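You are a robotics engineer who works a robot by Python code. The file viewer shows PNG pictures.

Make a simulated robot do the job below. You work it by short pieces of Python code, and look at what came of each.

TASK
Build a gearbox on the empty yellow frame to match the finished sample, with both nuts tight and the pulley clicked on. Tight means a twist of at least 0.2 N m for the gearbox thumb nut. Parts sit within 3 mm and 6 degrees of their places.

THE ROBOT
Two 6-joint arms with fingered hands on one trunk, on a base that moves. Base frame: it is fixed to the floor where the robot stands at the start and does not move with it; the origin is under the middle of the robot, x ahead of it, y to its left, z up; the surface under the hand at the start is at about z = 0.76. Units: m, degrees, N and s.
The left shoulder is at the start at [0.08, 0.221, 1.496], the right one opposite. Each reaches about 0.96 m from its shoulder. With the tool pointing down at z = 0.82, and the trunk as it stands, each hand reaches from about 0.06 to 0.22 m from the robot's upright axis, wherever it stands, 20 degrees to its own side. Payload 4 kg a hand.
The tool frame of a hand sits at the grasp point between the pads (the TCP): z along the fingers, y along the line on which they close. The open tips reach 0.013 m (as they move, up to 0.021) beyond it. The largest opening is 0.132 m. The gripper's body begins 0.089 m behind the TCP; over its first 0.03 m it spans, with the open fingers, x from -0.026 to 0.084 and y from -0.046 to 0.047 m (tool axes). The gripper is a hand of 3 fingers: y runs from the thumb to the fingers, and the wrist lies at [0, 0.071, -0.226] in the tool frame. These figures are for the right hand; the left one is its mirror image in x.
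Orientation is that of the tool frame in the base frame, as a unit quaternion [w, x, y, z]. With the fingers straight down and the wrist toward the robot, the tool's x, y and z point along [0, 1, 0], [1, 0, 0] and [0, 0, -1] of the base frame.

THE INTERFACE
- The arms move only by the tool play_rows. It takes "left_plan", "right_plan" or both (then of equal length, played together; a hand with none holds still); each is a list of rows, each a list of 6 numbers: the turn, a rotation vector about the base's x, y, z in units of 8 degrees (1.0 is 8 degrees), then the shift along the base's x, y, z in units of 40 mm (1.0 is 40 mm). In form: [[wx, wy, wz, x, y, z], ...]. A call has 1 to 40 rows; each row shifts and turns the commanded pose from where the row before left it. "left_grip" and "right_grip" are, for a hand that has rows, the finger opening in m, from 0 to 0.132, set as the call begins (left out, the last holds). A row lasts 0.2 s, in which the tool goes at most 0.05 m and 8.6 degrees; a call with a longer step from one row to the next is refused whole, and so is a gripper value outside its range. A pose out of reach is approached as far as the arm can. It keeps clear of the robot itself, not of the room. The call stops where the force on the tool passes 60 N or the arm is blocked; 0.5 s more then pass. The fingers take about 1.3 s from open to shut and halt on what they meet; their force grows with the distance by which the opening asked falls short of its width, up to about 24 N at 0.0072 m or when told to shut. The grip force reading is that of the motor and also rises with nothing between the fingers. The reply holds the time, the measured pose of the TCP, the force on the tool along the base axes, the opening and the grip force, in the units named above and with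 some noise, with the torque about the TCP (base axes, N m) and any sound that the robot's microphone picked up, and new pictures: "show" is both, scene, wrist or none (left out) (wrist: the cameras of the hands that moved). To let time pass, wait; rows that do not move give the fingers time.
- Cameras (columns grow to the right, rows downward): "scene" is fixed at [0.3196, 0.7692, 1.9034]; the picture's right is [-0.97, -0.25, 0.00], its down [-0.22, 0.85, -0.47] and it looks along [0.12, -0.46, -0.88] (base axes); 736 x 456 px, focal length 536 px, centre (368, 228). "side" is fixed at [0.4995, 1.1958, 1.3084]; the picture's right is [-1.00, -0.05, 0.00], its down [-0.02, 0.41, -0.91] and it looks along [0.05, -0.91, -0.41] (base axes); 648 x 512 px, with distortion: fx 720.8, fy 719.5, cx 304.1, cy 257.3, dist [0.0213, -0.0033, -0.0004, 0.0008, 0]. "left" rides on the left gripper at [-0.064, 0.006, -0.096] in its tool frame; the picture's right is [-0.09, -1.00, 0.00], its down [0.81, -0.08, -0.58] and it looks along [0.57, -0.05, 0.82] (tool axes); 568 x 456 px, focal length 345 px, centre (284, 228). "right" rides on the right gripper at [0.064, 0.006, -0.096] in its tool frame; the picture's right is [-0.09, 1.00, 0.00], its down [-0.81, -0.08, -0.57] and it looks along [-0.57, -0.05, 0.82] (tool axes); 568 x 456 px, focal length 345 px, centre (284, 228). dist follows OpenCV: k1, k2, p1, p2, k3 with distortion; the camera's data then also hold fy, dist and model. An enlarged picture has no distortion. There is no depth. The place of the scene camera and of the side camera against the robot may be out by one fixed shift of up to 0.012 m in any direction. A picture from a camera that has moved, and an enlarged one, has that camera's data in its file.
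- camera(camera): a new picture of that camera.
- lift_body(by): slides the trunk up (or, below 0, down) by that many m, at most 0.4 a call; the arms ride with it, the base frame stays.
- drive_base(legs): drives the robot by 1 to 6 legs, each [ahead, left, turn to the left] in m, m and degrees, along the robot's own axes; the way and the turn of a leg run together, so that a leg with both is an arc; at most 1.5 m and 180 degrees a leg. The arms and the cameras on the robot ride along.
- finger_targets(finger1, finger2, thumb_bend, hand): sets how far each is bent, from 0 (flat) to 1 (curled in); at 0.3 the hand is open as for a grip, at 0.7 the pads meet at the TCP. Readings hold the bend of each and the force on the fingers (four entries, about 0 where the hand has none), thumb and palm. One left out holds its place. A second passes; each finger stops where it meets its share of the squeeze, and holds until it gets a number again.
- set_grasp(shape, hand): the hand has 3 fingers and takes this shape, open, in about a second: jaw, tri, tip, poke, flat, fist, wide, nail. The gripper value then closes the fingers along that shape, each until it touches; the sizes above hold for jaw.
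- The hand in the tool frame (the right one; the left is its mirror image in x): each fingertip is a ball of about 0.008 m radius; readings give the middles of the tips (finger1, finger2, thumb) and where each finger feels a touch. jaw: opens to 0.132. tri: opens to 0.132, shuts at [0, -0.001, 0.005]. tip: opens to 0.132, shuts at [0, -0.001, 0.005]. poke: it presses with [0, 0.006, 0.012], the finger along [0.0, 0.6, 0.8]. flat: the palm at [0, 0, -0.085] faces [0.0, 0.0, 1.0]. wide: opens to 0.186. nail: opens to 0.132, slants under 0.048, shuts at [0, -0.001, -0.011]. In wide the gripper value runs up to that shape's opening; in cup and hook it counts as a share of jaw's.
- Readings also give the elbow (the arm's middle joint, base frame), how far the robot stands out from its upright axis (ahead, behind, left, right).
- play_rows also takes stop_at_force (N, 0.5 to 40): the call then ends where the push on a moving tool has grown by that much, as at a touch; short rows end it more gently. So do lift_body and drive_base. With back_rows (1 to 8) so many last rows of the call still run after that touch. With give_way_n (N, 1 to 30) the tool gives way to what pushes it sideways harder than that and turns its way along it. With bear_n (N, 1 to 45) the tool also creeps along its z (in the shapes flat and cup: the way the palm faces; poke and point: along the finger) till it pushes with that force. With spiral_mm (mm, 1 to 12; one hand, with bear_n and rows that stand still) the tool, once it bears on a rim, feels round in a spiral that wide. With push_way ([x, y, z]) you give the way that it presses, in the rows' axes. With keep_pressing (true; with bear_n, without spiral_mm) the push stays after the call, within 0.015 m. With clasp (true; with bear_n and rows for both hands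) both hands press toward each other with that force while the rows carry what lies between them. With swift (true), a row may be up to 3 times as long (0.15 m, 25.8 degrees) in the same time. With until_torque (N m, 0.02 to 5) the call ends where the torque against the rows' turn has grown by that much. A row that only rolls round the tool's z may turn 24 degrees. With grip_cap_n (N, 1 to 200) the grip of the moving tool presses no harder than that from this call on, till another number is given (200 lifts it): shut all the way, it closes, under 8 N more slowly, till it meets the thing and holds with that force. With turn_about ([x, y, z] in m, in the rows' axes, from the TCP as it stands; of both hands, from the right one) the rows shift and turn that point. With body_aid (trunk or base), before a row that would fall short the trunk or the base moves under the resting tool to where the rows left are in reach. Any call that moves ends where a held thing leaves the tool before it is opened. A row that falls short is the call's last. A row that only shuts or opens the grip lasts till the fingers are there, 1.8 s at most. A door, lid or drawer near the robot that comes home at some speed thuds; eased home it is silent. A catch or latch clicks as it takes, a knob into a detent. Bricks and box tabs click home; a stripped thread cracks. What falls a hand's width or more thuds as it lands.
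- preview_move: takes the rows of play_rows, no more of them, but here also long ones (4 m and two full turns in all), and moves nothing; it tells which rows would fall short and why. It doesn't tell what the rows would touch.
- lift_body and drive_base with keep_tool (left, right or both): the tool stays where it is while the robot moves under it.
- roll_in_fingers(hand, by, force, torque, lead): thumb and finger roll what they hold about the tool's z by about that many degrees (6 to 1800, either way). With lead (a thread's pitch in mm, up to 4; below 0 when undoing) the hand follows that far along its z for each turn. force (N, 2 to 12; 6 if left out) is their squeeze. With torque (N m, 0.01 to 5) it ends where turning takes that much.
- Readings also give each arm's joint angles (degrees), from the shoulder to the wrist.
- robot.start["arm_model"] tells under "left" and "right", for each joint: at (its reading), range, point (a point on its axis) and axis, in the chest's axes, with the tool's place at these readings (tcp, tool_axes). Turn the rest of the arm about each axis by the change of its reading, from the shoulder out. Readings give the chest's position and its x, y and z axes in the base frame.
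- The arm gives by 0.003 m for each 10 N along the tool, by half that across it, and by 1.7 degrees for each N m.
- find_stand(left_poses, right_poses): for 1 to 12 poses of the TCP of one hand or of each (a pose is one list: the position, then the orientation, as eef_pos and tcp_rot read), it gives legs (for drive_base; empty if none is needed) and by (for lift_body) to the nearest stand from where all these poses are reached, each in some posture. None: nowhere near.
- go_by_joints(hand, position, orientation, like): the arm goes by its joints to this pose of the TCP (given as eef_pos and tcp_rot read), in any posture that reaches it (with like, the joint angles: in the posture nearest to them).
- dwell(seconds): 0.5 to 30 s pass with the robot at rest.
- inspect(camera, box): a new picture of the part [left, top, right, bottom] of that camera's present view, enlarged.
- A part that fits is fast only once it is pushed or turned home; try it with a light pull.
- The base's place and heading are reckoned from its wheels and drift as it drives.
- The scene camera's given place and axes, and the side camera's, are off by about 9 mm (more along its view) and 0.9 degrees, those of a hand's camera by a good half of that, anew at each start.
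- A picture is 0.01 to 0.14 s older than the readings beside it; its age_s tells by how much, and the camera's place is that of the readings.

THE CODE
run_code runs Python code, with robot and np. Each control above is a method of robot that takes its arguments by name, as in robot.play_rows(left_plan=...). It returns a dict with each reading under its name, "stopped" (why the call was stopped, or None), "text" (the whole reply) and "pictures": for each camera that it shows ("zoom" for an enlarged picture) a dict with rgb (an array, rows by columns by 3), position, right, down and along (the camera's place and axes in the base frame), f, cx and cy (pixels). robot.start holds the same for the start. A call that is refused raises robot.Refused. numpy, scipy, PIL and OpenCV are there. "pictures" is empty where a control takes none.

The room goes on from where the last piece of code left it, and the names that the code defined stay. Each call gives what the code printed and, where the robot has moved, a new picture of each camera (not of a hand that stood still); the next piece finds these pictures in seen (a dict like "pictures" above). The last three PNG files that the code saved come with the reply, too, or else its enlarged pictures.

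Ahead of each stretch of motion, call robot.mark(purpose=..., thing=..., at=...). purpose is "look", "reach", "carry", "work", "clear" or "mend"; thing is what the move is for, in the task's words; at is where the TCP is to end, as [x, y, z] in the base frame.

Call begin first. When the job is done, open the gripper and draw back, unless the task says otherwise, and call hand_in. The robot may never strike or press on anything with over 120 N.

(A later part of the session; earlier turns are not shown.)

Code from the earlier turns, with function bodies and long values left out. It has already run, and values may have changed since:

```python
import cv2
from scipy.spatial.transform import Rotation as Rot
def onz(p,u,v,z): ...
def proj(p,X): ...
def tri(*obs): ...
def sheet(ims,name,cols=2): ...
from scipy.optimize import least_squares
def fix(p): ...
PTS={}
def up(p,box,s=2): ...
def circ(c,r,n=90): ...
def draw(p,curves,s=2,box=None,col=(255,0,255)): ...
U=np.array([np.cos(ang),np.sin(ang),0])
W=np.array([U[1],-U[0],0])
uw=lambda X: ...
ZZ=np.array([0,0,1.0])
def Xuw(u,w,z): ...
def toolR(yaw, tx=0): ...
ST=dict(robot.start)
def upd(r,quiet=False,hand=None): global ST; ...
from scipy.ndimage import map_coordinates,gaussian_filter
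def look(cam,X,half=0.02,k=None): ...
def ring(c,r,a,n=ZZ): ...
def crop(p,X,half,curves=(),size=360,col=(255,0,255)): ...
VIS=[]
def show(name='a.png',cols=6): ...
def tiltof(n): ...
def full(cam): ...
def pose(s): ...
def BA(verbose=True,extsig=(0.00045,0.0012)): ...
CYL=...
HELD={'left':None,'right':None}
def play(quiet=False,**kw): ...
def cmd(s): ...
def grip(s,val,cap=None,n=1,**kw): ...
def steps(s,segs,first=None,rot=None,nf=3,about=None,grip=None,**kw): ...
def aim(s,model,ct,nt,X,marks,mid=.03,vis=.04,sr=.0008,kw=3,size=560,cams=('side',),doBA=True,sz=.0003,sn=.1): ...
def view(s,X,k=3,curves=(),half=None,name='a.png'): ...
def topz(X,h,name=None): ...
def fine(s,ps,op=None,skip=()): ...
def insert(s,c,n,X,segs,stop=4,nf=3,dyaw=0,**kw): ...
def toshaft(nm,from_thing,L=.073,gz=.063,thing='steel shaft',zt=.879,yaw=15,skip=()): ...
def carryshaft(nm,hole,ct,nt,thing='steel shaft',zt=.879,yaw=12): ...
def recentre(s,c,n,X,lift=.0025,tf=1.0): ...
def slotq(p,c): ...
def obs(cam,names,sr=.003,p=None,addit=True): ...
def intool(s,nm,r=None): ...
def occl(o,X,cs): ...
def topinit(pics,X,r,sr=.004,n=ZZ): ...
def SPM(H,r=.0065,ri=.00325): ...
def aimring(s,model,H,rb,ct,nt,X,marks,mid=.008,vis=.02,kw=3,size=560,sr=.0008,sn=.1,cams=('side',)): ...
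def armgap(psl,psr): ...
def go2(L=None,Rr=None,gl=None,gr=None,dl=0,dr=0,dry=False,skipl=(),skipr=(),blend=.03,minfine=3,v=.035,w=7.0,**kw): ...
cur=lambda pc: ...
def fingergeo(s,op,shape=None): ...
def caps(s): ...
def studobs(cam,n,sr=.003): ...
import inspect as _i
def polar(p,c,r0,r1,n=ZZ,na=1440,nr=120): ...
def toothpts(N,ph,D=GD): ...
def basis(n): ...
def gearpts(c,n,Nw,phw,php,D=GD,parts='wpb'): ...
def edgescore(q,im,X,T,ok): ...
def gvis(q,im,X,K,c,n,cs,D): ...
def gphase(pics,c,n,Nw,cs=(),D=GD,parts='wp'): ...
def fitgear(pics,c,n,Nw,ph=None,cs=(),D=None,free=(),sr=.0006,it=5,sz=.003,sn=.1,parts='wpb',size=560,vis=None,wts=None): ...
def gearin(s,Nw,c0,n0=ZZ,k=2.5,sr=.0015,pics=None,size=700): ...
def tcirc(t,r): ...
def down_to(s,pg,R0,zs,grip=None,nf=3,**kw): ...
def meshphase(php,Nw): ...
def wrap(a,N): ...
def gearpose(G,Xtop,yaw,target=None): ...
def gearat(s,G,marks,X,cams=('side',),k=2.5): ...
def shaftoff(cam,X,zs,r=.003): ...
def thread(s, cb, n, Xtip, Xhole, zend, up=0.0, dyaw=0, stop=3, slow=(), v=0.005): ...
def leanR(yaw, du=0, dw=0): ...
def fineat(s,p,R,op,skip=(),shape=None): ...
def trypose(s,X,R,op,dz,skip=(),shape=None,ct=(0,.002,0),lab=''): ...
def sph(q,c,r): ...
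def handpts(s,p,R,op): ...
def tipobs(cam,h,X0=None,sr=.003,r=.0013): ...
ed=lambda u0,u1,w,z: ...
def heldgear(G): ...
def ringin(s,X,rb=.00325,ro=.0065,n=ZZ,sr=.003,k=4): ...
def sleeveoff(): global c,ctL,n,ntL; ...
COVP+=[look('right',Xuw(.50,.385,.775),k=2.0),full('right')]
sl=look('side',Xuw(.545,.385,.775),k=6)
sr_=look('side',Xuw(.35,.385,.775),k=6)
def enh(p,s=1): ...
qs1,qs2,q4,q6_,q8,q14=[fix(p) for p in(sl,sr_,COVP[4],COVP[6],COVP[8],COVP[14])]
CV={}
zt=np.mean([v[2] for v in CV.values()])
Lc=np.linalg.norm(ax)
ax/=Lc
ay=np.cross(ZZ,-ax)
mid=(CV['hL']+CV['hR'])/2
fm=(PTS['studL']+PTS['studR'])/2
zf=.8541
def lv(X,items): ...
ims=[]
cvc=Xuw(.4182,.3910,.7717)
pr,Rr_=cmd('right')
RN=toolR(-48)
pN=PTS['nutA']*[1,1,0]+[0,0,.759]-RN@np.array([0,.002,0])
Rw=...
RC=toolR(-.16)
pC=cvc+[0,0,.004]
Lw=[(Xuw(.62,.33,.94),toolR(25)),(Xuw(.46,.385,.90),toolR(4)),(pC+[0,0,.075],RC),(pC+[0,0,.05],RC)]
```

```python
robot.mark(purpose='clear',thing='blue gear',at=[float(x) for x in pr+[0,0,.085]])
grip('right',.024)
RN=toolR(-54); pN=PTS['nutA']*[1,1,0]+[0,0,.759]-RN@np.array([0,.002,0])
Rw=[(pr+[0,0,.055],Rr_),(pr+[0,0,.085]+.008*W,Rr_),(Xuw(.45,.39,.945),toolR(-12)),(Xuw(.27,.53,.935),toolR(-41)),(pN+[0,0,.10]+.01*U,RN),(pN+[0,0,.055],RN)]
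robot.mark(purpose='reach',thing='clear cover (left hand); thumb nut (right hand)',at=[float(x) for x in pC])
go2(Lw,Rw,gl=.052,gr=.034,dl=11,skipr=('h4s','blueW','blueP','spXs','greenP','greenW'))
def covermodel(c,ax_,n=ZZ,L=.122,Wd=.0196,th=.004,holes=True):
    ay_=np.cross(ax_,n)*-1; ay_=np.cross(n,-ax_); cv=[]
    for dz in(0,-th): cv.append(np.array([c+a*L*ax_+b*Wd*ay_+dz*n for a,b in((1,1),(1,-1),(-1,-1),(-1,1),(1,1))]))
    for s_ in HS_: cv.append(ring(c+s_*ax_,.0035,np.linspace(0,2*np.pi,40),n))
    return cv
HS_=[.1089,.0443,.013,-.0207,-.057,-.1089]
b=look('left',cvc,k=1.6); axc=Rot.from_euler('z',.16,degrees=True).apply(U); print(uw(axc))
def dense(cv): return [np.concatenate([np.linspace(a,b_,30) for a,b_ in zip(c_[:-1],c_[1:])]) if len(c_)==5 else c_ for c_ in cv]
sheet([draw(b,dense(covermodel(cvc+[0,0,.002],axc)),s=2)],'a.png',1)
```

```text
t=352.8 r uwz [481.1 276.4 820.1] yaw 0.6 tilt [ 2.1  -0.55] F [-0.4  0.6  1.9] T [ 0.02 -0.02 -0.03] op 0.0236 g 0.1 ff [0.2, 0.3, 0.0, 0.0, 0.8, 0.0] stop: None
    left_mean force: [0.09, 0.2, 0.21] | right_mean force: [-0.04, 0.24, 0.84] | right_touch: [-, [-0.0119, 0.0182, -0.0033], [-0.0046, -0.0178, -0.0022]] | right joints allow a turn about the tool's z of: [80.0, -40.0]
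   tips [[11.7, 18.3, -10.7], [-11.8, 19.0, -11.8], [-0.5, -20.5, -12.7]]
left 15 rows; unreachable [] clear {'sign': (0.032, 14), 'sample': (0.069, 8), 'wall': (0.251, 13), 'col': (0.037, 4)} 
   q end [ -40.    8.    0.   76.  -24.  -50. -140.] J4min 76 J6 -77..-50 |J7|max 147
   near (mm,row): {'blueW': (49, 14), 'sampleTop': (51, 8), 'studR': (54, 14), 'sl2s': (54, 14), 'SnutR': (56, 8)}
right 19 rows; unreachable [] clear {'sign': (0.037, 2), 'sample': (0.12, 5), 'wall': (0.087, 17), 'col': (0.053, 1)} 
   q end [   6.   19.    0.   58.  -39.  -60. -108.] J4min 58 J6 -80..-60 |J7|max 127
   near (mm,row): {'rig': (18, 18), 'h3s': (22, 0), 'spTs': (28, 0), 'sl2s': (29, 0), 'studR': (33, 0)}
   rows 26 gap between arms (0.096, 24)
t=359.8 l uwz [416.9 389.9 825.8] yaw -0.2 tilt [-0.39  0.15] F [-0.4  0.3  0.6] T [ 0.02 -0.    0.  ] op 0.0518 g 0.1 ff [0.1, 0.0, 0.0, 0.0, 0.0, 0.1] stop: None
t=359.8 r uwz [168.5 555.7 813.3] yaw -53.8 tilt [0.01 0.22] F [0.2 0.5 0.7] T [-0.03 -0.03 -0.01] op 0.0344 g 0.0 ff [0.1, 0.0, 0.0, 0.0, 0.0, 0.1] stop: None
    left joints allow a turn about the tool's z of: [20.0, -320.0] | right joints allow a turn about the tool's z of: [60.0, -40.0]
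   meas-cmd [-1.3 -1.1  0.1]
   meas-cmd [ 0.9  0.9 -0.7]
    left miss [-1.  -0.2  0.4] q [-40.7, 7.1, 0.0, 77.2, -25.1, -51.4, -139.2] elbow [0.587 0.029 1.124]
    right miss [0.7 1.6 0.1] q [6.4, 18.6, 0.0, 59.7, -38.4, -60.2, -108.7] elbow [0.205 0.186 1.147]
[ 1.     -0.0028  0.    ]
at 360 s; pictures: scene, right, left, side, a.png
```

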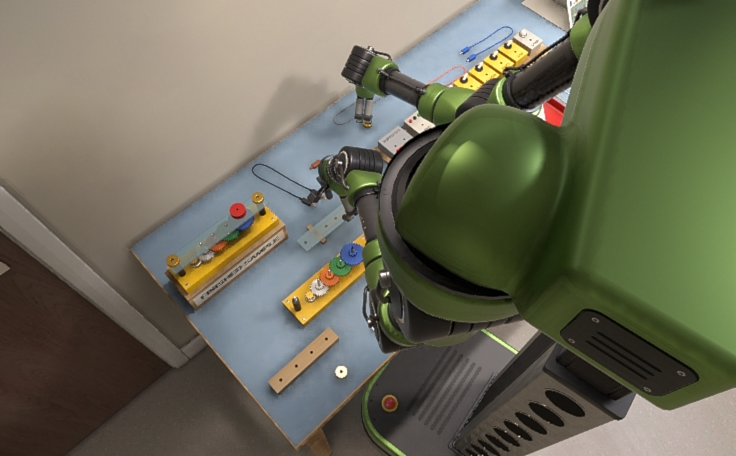

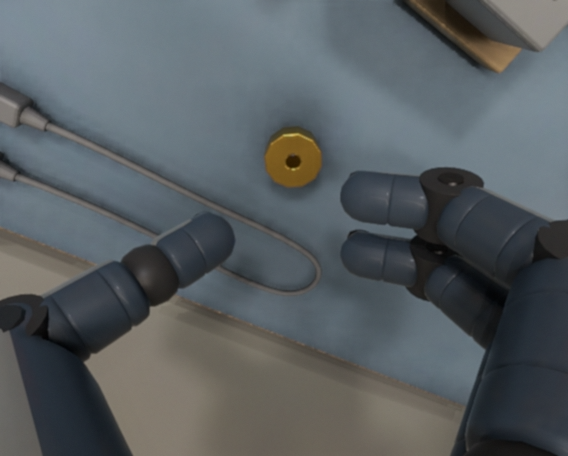

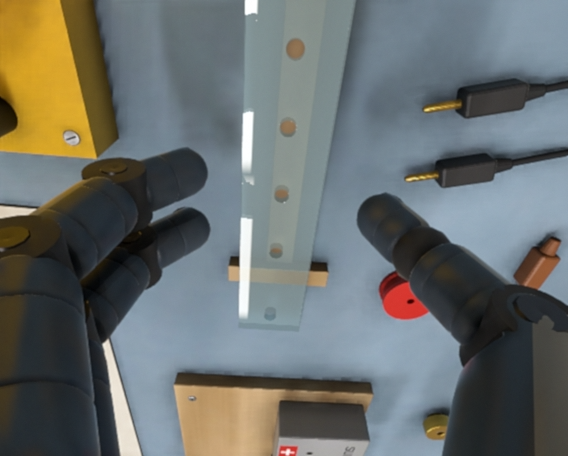

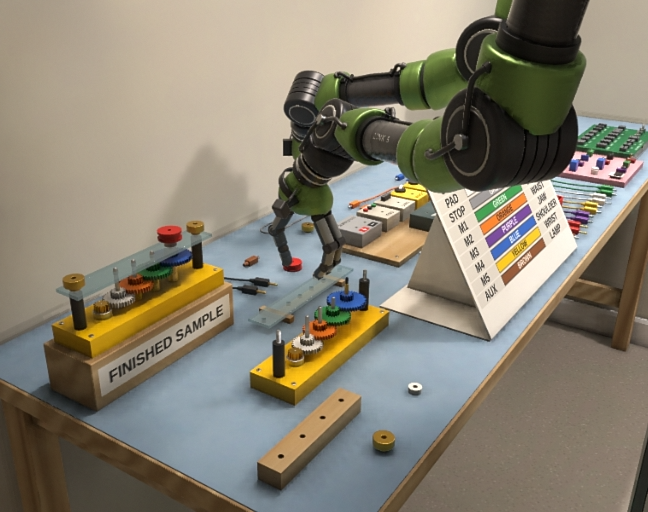

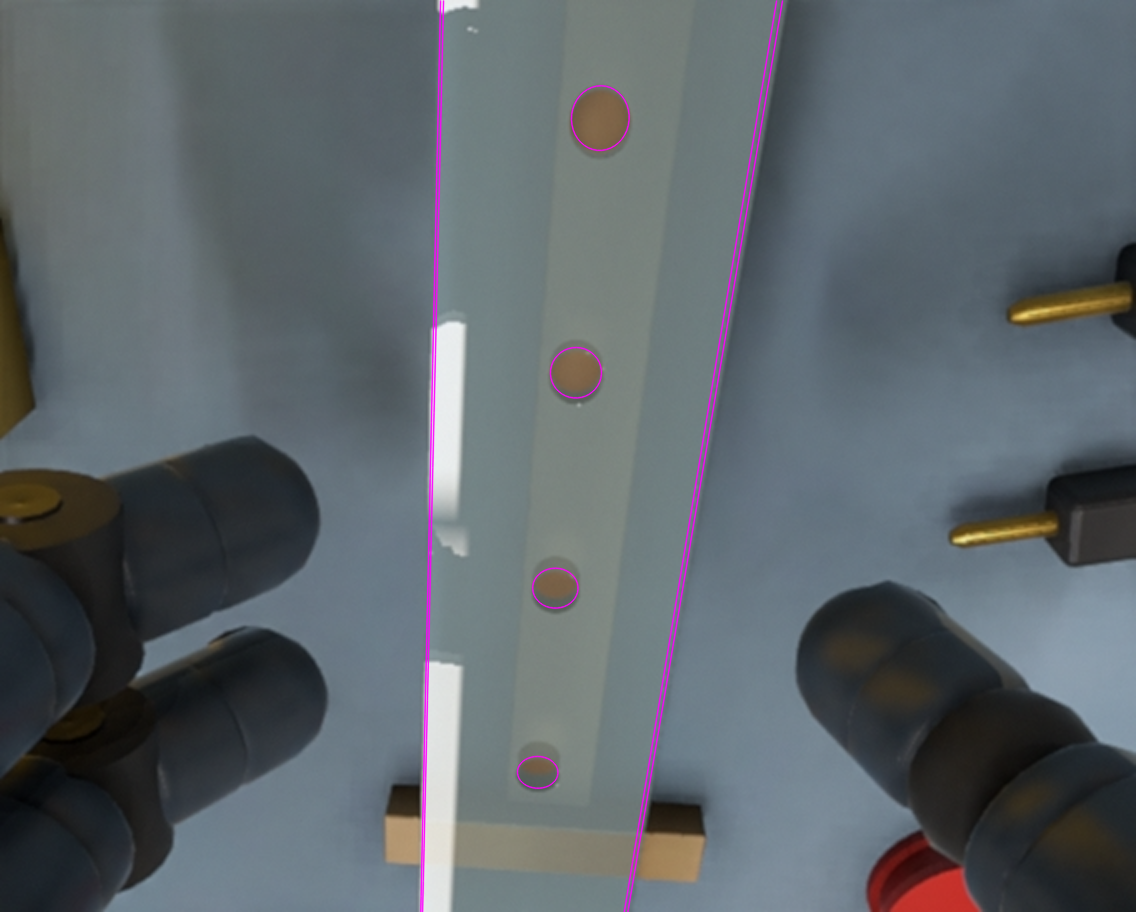

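```python
CD=dict(L=.122,Wd=.020,th=.004,rh=.0036)
def coverpts(c,Rm,D):
    ax_,ay_,n=Rm.T; X=[];T=[]
    for dz in(0,-D['th']):
        for sg in(1,-1):
            s_=np.arange(-.118,.1181,.002); X.append(c+s_[:,None]*ax_+sg*D['Wd']*ay_+dz*n); T.append(np.tile(ax_,(len(s_),1)))
            t=np.arange(-.017,.0171,.001); X.append(c+t[:,None]*ay_+sg*D['L']*ax_+dz*n); T.append(np.tile(ay_,(len(t),1)))
        a=np.arange(24)*np.pi/12
        for s_ in HS_: X.append(c+s_*ax_+dz*n+D['rh']*(np.cos(a)[:,None]*ax_+np.sin(a)[:,None]*ay_)); T.append(-np.sin(a)[:,None]*ax_+np.cos(a)[:,None]*ay_)
    return np.concatenate(X),np.concatenate(T)
def fitcover(pics,c,Rm,cs=(),free=(),sr=.0009,it=6,sp=.003,sa=.03,D=None,wts=None,s=1):
    D=dict(D or CD); c=np.array(c,float); c0=c.copy(); R0=Rm.copy(); qs=[fix(p) for p in pics]; ims=[gaussian_filter(p['rgb'].astype(float),(.8,.8,0)) for p in pics]
    for k in range(it):
        X,T=coverpts(c,Rm,D); data=[]
        for ii,(q,im) in enumerate(zip(qs,ims)):
            dep=(X-q['position'])@q['along']; uv=proj(q,X); H,Wd=im.shape[:2]; ok=(dep>.03)&(uv[:,0]>8)&(uv[:,0]<Wd-8)&(uv[:,1]>8)&(uv[:,1]<H-8); ok[ok]=~occl(q['position'],X[ok],cs); I=np.where(ok)[0]
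            if len(I)<5: continue
            uv=uv[I]; tt=proj(q,X[I]+T[I]*1e-4)-uv; tt/=np.linalg.norm(tt,axis=1)[:,None]; nn=np.stack([-tt[:,1],tt[:,0]],1); ppm=q['f']/dep[I]; rng=np.maximum(sr*ppm,1.8); s_=np.linspace(-1,1,31)
            V=0
            for o in(-1,0,1): P=uv[None]+o*tt[None]+(s_[:,None]*rng[None])[...,None]*nn[None]-.5; V=V+np.stack([map_coordinates(im[...,j],[P[...,1],P[...,0]],order=1,mode='nearest') for j in range(3)],-1)/3
            g=np.linalg.norm(np.gradient(V,axis=0),axis=-1)/(rng/15)*(1-.5*s_**2)[:,None]; i0=g.argmax(0); i=np.clip(i0,1,29); j=np.arange(len(I)); y0,y1,y2=g[i-1,j],g[i,j],g[i+1,j]
            off=(s_[i]+np.clip(.5*(y0-y2)/(y0-2*y1+y2-1e-9),-1,1)/15)*rng; wt=np.clip(y1/3,0,1)*(i0>0)*(i0<30)*(wts[ii] if wts else 1); data.append((q,I,uv+off[:,None]*nn,nn,wt,ppm,ii))
        un=lambda x:(c+x[:3],Rot.from_rotvec(x[3:6]).as_matrix()@Rm,{**D,**{k_:D[k_]+v for k_,v in zip(free,x[6:])}})
        def res(x):
            c2,R2,D2=un(x); X=coverpts(c2,R2,D2)[0]
            return np.concatenate([((proj(q,X[I])-tg)*nn).sum(1)/ppm*wt/(sr*.2+5e-5) for q,I,tg,nn,wt,ppm,ii in data]+[(c2-c0)/sp,Rot.from_matrix(R2@R0.T).as_rotvec()/sa])
        c,Rm,D=un(least_squares(res,np.zeros(6+len(free)),x_scale=[1e-3]*3+[.01]*3+[1e-4]*len(free),loss='cauchy',max_nfev=25).x); sr=max(sr*.75,.0004)
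    X=coverpts(c,Rm,D)[0]; e=[]
    for q,I,tg,nn,wt,ppm,ii in data:
        e.append(round(float(np.median(np.abs(((proj(q,X[I])-tg)*nn).sum(1)/ppm)[wt>.3]))*1e3,2) if (wt>.3).any() else None); im=up(pics[ii],[0,0,pics[ii]['rgb'].shape[1],pics[ii]['rgb'].shape[0]],s).copy()
        for a in proj(q,X[I])[wt>.3]*s-.5: cv2.circle(im,tuple(np.round(a*16).astype(int)),10,(255,0,255),-1,cv2.LINE_AA,4)
        VIS.append(im)
    print('cover top',(uw(c)*1e3).round(2),'heading %.2f'%np.degrees(np.arctan2(Rm[:,0]@W,Rm[:,0]@U)),'tilt',tiltof(Rm[:,2]),e,{k_:round(D[k_]*1e3,2) for k_ in free}); return c,Rm,D
Rcv=np.stack([axc,np.cross(ZZ,axc),ZZ],1)
pics=[look('side',Xuw(.50,.385,.775),k=6),look('side',Xuw(.36,.385,.775),k=6),look('left',Xuw(.44,.39,.775),k=2.5),look('left',Xuw(.34,.39,.775),k=3)]
ccv,Rcv,D_=fitcover(pics,cvc+[0,0,.002],Rcv,cs=caps('left'),free=('L','Wd','th','rh')); show('a.png',2)
for h in('h1','h2','h3'): tipobs('side',h,r=.0015)
tipobs('side','h4',r=.0012); VIS.clear()
a=look('side',PTS['h4']+[0,0,.04],k=6); fitgear([a],PTS['h4']+[0,0,.0478],ZZ,44,parts='wp',sr=.001,sz=.002,sn=.05,size=560); show('b.png')
```

```text
cover top [417.85 391.16 773.96] heading -0.15 tilt [-0.03 -0.14] [0.02, 0.03, 0.07, 0.04] {'L': np.float64(121.83), 'Wd': np.float64(19.95), 'th': np.float64(4.79), 'rh': np.float64(3.67)}
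side h1 tip vs hole [-0.35 -0.35] r 1.33 0.081 0.97
side h2 tip vs hole [-0.7  -0.12] r 1.41 0.083 0.92
side h3 tip vs hole [-0.53 -0.25] r 1.36 0.061 0.86
side h4 tip vs hole [-1.39  0.81] r 1.44 0.166 1.0
gear top [481.67 273.51 831.91] tilt [-0.05 -0.03] ph [ 6.31 13.4 ] med err [0.028] {}
at 360 s; pictures: a.png, b.png
```

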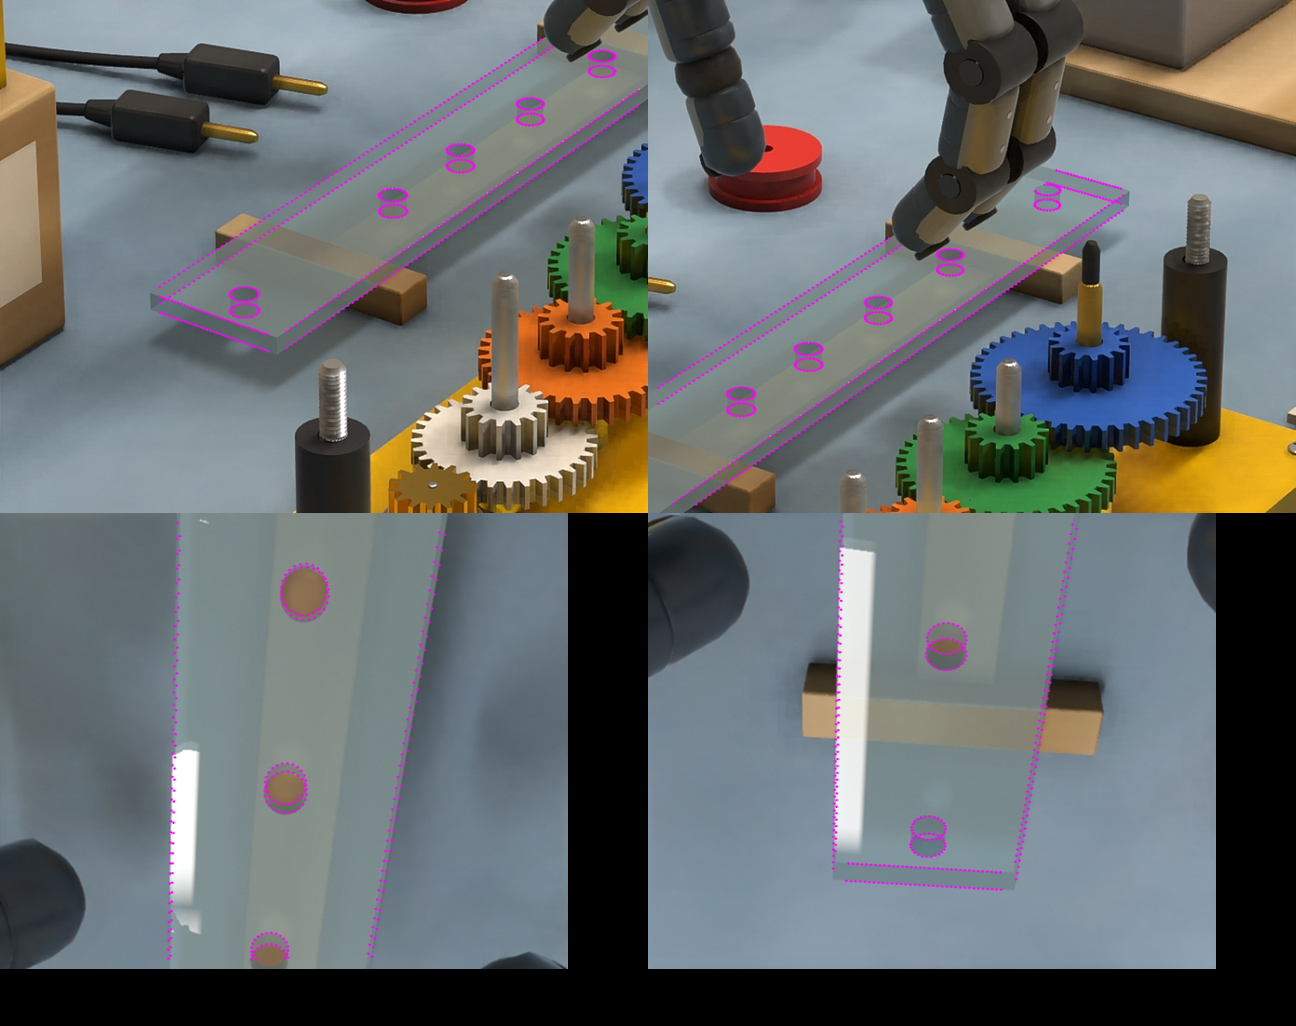

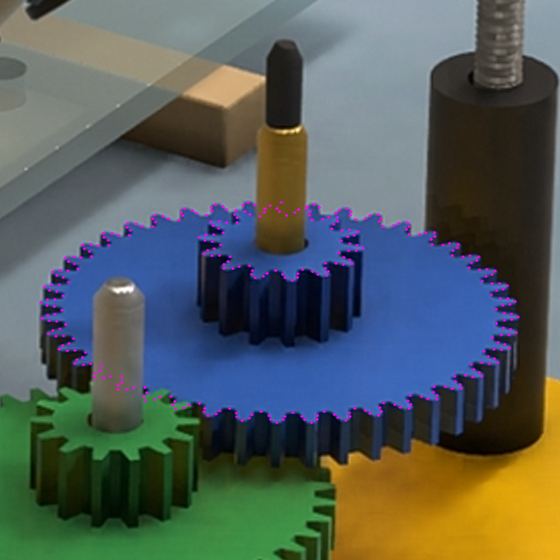

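```python
CD.update(L=.1219,Wd=.020,th=.005,rh=.0037)
RC=toolR(.15); pC=ccv*[1,1,0]+[0,0,.7760]-RC@np.array([0,-.0004,0])
down_to('left',pC,RC,[5,6,7,7,7,6,5,4,3],stop_at_force=3)
def coverin(s,c,Rm,side=(.07,-.07),sr=.0012,show_=True):
    p,R=pose(s); pics=[look('side',c+d*Rm[:,0],k=6) for d in side]+[look(s,c+.02*Rm[:,0],k=1.8),look(s,c-.075*Rm[:,0],k=3)]
    c,Rm,_=fitcover(pics,c,Rm,cs=caps(s),sr=sr); show('a.png',2); print('in tool',(R.T@(c-p)*1e3).round(2),'axis',(R.T@Rm[:,0]).round(4),'n',(R.T@Rm[:,2]).round(4)); return c,Rm
c,Rm=coverin('left',ccv,Rcv); print((np.array(ST['left_fingertips'])*1e3).round(1).tolist())
```

```text
t=362.3 l uwz [417.3 389.4 775.4] yaw -0.1 tilt [-0.07 -0.19] F [ 0.2 -0.4 -0.2] T [ 0.03 -0.01  0.01] op 0.0518 g 0.0 ff [0.0, 0.1, 0.0, 0.0, 0.0, 0.0] stop: None
    left joints allow a turn about the tool's z of: [20.0, -100.0]
   meas-cmd [-1.1 -1.1 -0.2]
cover top [419.01 390.32 774.77] heading -0.23 tilt [-0.08 -0.09] [0.06, 0.05, 0.18, 0.17] {}
in tool [-1.18 -0.57  0.62] axis [-1.      0.0052 -0.0005] n [ 0.0005 -0.0019 -1.    ]
[[-11.9, 34.5, 4.8], [12.4, 33.3, 4.6], [-0.4, -35.6, 4.8]]
at 362 s; pictures: scene, left, side, a.png
```

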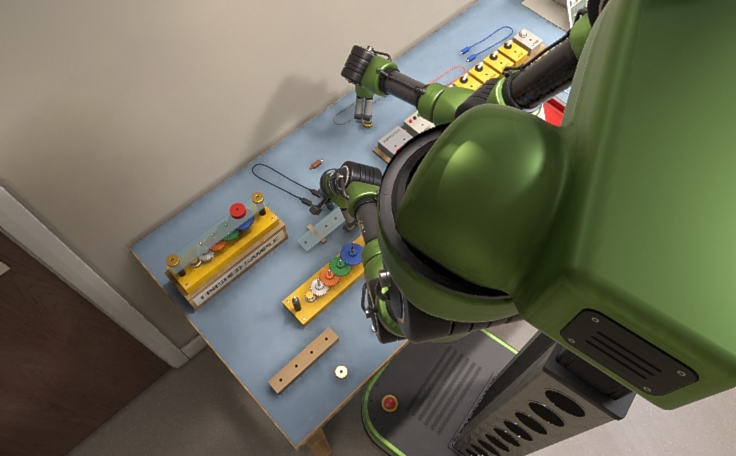

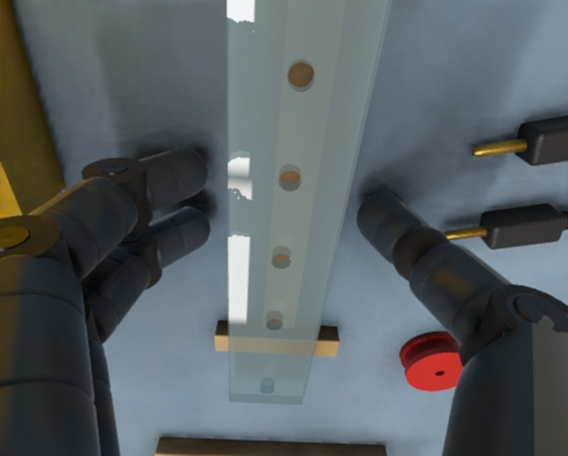

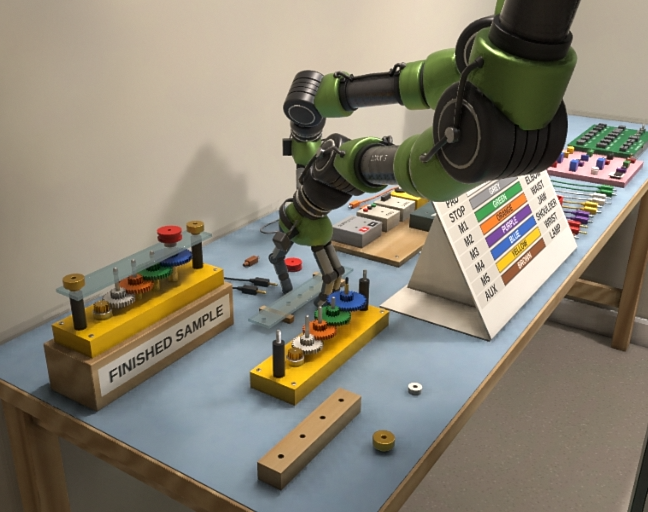

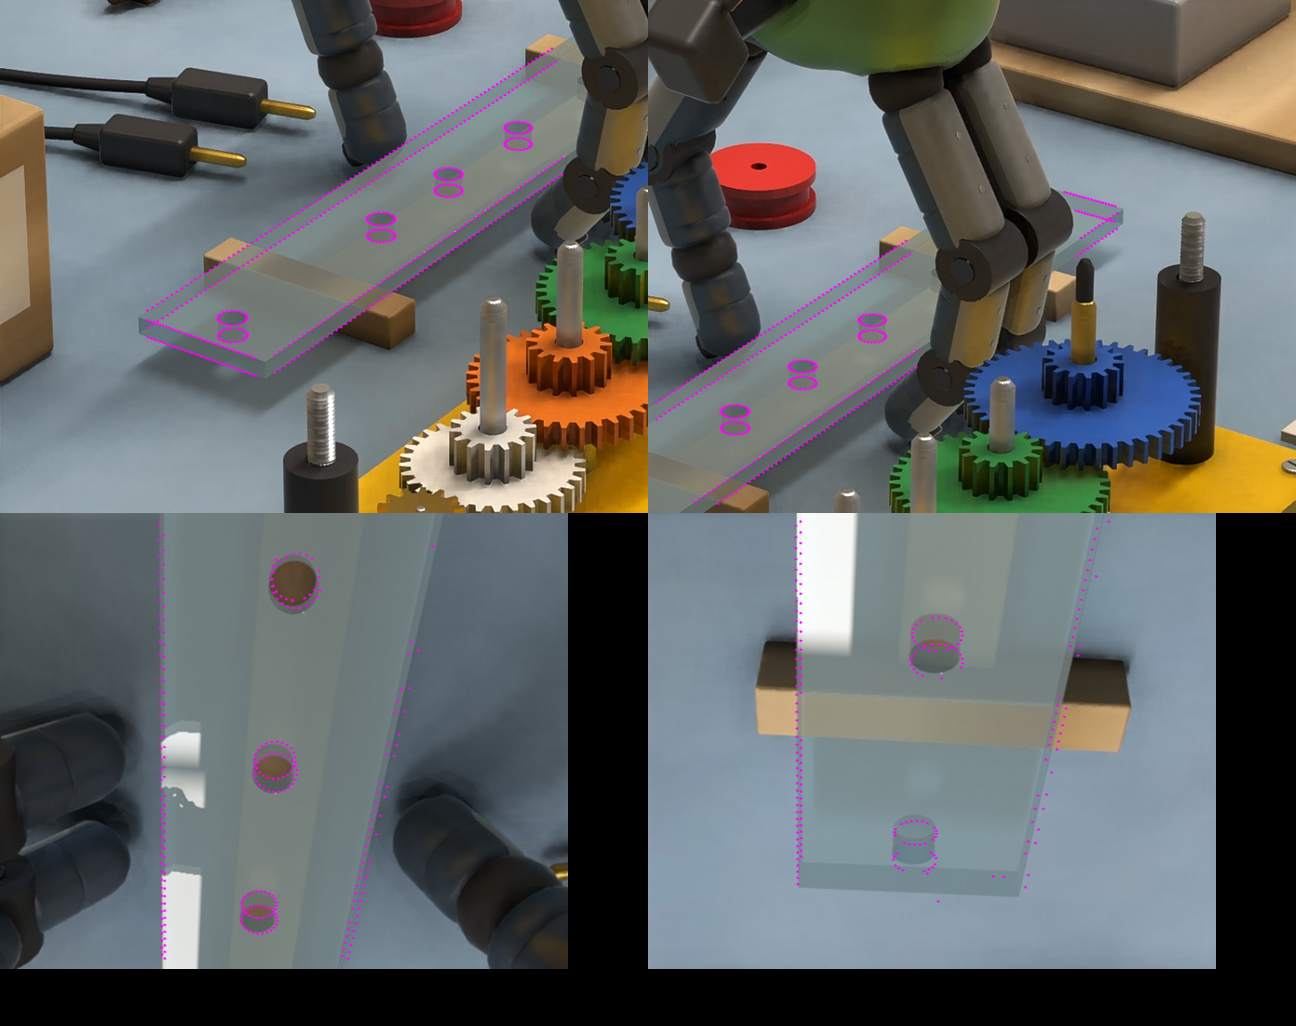

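```python
def coverwrist(s,c,Rm,tries=((0,0,0),),sr=.0012):
    p,R=pose(s); pics=[look(s,c+.02*Rm[:,0],k=1.8),look(s,c-.075*Rm[:,0],k=3)]; out=[]
    for d in tries:
        VIS.clear(); c2,R2,_=fitcover(pics,c+Xuw(*d)*1e-3,Rm,cs=caps(s),sr=sr,it=7); print('   in tool',(R.T@(c2-p)*1e3).round(2),'axis',(R.T@R2[:,0]).round(4),'n',(R.T@R2[:,2]).round(4))
    show('a.png',2); return c2,R2
c,Rm=coverwrist('left',ccv,Rcv,((0,-1,0),(0,-1,-1)))
```

```text
cover top [417.74 390.09 772.94] heading -0.24 tilt [-0.17 -0.36] [0.03, 0.02] {}
   in tool [ 0.09 -0.33  2.45] axis [-1.      0.0054 -0.0022] n [ 0.0022  0.0029 -1.    ]
cover top [417.74 390.09 772.94] heading -0.24 tilt [-0.17 -0.36] [0.03, 0.02] {}
   in tool [ 0.09 -0.33  2.45] axis [-1.      0.0054 -0.0022] n [ 0.0022  0.0029 -1.    ]
at 362 s; pictures: a.png
```

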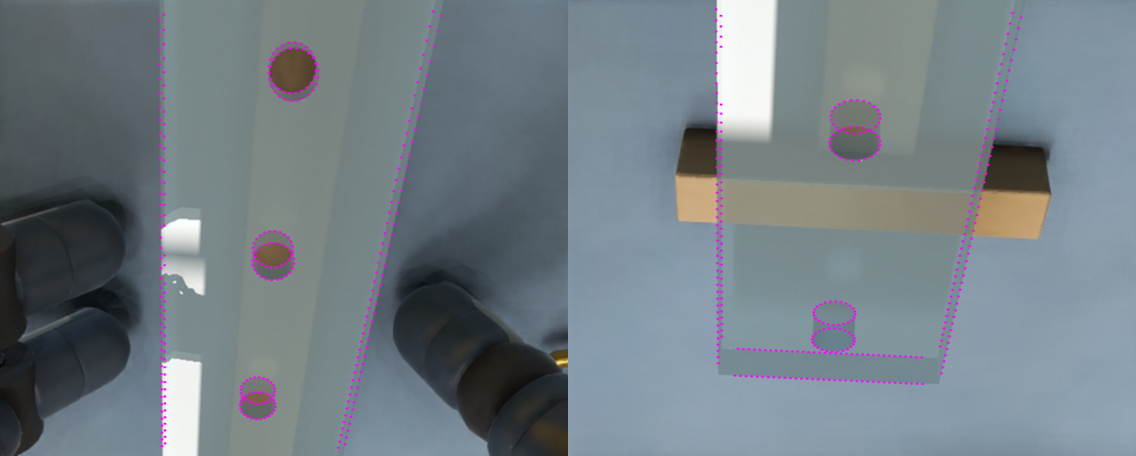

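```python
p,R=pose('left'); cct=R.T@(c-p); cRt=R.T@Rm
grip('left',0.0,cap=9)
robot.mark(purpose='carry',thing='clear cover onto the studs and shafts',at=[float(x) for x in fm*[1,1,0]+[0,0,.840]])
r=steps('left',[(6,2),(24,3)]); print((np.array(ST['left_fingertips'])*1e3).round(1).tolist())
p,R=pose('left'); c,Rm=coverwrist('left',p+R@cct,R@cRt,sr=.0015)
```

```text
t=363.7 l uwz [417.5 389.3 775.2] yaw -0.1 tilt [-0.07 -0.19] F [ 0.2 -0.1  0.6] T [ 0.02  0.01 -0.02] op 0.0364 g 8.6 ff [3.8, 4.3, 0.0, 0.1, 8.1, 0.1] stop: None
    left_mean force: [0.02, -0.08, 0.04] | left_touch: [[-0.0115, 0.021, 0.005], [0.011, 0.0199, 0.0051], [-0.0007, -0.0193, 0.004]] | right_mean force: [0.13, -0.26, -0.41] | left joints allow a turn about the tool's z of: [20.0, -100.0]
   meas-cmd [-0.6 -0.9 -0.4]
   tips [[-11.7, 26.4, 4.7], [12.3, 26.1, 4.9], [0.0, -26.1, 3.8]]
t=365.2 l uwz [417.5 390.5 806.4] yaw -0.1 tilt [-0.01 -0.29] F [-0.1 -0.1 -0.7] T [-0.01 -0.01  0.03] op 0.0364 g 9.2 ff [4.0, 4.5, 0.1, 0.0, 8.5, 0.0] stop: None
    left_touch: [[-0.0116, 0.0198, 0.0053], [0.0113, 0.0199, 0.0047], [0.0001, -0.0201, 0.0047]] | left joints allow a turn about the tool's z of: [20.0, -330.0]
   meas-cmd [-0.4  0.5  0.9]
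[[-11.7, 26.4, 4.7], [12.3, 26.1, 4.9], [0.0, -26.1, 3.8]]
cover top [417.59 389.95 804.75] heading -0.37 tilt [-0.33 -1.22] [0.03, 0.02] {}
   in tool [0.16 1.04 1.54] axis [-0.9999  0.0086 -0.0062] n [ 0.0064  0.0159 -0.9999]
at 365 s; pictures: scene, left, side, a.png
```

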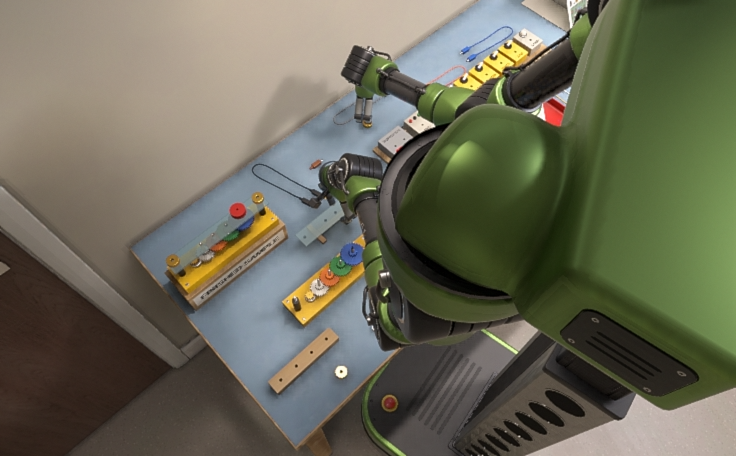

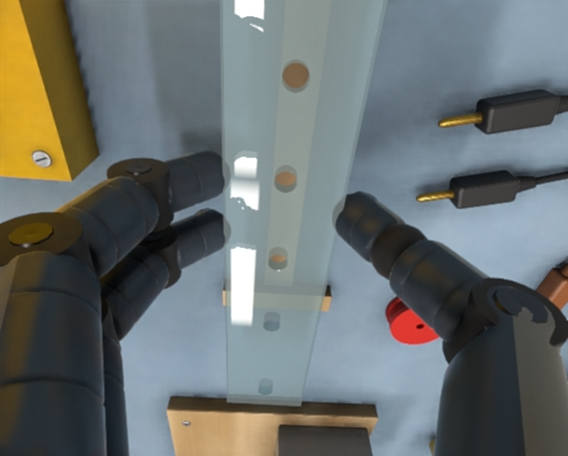

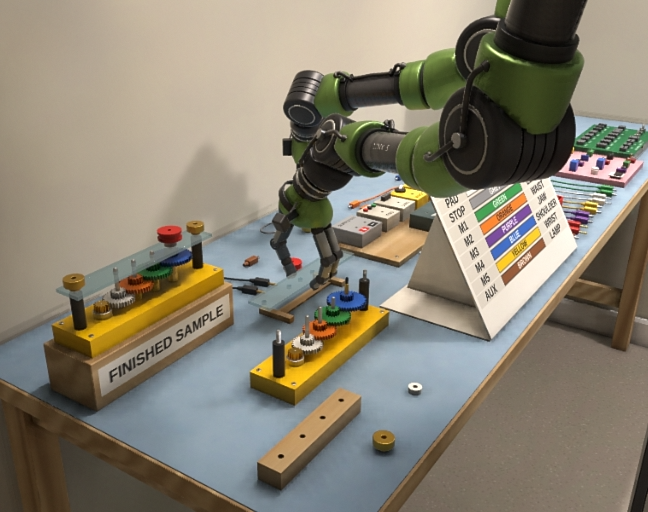

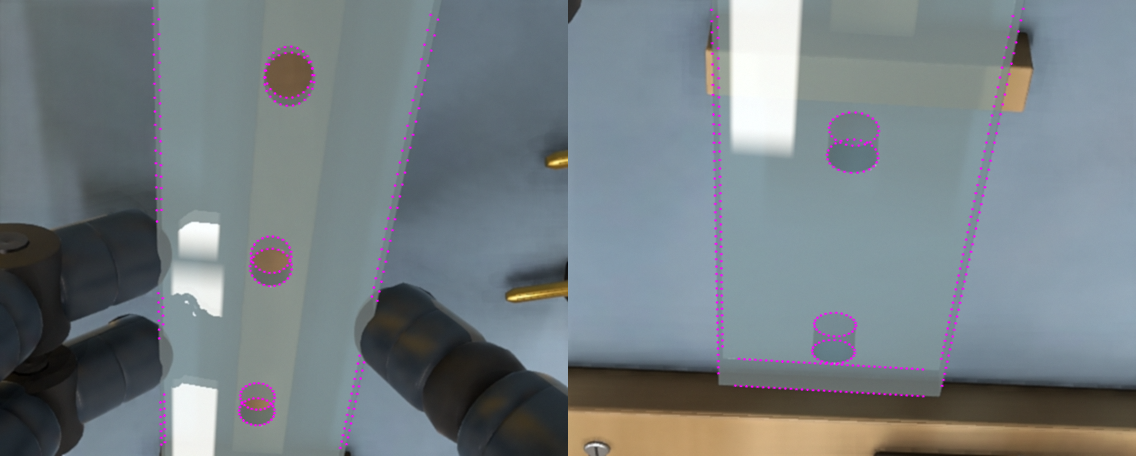

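```python
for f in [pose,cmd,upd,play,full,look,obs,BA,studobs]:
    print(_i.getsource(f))
p,R=pose('left'); print(uw(p)*1e3, ST['left_joint angles'])
c,Rm=coverin('left',c,Rm)
print({k:(uw(v)*1e3).round(1).tolist() for k,v in PTS.items()})
```

```text
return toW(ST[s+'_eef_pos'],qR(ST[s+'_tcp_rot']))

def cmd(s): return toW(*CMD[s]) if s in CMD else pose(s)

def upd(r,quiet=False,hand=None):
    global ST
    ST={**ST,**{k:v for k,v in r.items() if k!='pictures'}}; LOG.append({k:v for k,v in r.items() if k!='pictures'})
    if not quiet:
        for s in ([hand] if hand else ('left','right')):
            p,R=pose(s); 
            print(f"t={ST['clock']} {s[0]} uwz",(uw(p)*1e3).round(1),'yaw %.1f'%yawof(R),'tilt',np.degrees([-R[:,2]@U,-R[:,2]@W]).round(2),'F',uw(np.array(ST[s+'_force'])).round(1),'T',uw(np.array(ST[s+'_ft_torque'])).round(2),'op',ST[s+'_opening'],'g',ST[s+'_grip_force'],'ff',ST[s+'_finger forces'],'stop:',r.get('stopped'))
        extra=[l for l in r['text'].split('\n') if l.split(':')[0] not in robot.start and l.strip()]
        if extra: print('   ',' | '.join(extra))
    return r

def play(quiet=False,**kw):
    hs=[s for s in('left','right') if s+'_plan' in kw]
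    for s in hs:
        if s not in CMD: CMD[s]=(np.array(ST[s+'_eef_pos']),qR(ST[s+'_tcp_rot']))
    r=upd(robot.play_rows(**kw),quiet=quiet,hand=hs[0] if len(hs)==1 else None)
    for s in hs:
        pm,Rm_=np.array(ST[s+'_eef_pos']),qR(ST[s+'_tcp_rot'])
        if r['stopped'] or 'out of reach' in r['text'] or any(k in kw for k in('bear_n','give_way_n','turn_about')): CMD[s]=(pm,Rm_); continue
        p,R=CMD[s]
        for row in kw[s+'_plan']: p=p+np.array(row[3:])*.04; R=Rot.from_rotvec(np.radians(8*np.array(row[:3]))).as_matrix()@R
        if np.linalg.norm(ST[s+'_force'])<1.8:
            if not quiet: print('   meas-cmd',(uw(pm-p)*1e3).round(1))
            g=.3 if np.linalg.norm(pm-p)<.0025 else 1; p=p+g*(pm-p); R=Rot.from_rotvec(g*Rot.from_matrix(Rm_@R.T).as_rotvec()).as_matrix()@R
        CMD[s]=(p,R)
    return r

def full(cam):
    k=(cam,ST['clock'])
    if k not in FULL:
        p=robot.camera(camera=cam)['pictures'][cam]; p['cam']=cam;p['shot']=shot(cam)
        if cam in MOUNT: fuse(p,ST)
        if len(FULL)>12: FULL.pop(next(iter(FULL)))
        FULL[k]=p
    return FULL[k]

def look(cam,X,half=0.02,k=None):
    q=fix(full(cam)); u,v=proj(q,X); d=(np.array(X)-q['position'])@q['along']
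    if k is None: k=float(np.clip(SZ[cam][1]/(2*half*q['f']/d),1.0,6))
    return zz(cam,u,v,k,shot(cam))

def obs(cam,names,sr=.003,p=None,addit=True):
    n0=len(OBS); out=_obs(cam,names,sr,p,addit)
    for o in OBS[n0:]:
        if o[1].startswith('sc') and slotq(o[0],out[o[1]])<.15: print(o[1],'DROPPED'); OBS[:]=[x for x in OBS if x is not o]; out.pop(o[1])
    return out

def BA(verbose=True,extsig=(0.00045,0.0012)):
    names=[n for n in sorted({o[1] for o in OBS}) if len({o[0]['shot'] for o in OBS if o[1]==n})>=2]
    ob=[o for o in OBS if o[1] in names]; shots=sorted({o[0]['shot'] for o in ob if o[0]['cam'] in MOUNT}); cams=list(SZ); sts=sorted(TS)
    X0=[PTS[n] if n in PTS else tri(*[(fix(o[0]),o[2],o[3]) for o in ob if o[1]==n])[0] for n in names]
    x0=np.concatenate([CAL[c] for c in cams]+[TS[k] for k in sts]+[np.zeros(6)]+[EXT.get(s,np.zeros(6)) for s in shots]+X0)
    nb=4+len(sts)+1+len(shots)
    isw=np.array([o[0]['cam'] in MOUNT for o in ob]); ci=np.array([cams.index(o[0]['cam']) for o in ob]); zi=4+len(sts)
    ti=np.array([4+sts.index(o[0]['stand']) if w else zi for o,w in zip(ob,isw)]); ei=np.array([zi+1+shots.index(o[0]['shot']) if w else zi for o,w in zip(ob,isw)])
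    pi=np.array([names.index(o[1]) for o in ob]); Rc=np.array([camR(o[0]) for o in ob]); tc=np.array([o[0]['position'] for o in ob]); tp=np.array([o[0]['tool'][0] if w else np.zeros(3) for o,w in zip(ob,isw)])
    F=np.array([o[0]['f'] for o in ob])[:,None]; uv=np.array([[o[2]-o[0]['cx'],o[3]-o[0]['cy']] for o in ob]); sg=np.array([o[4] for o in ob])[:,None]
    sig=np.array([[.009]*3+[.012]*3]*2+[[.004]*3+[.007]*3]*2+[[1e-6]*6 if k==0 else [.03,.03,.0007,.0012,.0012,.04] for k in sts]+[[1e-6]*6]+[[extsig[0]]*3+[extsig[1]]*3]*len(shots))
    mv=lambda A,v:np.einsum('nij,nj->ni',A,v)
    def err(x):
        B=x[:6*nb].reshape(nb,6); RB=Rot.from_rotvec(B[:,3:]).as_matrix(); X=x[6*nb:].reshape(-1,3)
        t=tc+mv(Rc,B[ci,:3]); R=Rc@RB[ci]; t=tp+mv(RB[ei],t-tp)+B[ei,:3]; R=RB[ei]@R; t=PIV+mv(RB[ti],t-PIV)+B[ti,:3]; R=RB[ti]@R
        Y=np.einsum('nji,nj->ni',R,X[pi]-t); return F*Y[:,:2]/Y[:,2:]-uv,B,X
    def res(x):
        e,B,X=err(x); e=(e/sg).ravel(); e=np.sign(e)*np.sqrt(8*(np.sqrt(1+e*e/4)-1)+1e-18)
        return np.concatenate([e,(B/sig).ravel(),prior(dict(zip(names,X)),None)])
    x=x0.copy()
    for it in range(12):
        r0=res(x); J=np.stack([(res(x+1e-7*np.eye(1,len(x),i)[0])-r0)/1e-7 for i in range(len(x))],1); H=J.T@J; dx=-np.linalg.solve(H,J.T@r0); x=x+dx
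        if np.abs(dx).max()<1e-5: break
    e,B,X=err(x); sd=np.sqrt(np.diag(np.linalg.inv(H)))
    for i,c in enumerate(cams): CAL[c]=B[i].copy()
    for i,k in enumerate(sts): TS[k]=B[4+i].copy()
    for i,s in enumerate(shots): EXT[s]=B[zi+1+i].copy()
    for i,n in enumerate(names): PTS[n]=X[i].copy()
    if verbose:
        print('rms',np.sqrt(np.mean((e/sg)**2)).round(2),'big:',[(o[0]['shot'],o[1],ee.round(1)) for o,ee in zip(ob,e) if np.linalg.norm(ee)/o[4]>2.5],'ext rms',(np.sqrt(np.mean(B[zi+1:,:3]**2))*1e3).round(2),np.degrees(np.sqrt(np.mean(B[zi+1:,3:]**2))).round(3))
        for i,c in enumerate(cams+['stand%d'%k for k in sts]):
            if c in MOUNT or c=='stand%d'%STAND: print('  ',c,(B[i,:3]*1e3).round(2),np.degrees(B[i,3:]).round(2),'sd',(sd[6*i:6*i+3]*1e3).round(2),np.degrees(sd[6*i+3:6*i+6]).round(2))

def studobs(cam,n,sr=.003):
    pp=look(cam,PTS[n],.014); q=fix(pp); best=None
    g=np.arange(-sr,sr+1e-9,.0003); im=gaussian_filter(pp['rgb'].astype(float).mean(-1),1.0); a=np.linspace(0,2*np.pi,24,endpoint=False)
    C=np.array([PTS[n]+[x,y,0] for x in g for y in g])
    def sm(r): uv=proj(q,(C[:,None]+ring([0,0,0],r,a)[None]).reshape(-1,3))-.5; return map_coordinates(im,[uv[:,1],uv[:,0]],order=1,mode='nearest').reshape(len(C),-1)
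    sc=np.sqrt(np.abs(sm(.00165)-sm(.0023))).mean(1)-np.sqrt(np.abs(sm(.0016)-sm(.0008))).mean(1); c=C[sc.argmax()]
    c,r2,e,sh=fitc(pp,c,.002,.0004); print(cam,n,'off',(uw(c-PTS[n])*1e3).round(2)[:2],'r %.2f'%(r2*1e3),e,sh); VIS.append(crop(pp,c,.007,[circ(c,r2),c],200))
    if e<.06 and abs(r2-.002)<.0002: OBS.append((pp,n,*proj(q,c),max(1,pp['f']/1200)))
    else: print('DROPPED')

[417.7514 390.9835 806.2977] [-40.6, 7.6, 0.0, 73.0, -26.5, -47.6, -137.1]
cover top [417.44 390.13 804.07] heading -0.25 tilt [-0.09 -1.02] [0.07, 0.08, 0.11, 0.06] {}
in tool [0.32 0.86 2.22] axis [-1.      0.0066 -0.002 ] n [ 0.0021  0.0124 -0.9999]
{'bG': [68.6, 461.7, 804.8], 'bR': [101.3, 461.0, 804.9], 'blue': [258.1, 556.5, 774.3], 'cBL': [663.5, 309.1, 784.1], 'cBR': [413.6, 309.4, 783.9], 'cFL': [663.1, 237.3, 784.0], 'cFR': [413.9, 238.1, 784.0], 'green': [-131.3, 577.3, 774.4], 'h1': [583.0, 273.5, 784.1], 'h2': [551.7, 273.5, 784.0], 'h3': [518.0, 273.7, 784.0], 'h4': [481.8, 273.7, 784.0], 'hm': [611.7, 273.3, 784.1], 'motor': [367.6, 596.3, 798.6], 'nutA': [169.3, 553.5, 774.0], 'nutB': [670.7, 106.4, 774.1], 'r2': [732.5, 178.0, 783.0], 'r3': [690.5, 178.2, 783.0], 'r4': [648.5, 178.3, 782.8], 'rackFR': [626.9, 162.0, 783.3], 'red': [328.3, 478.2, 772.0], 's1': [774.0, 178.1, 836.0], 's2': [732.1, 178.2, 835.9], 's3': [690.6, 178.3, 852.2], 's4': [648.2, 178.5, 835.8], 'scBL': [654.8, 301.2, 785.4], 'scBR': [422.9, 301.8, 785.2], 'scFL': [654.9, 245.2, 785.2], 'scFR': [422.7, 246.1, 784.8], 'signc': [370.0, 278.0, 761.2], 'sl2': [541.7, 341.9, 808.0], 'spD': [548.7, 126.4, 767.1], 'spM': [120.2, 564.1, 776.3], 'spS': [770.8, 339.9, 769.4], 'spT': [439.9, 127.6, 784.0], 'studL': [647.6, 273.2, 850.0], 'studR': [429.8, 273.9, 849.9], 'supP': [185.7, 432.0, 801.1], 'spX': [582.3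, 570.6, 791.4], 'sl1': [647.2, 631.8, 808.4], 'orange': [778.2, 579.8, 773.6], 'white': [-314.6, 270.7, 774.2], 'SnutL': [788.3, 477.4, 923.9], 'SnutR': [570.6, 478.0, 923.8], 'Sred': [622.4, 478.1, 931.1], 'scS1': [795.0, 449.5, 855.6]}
at 365 s; pictures: a.png
```

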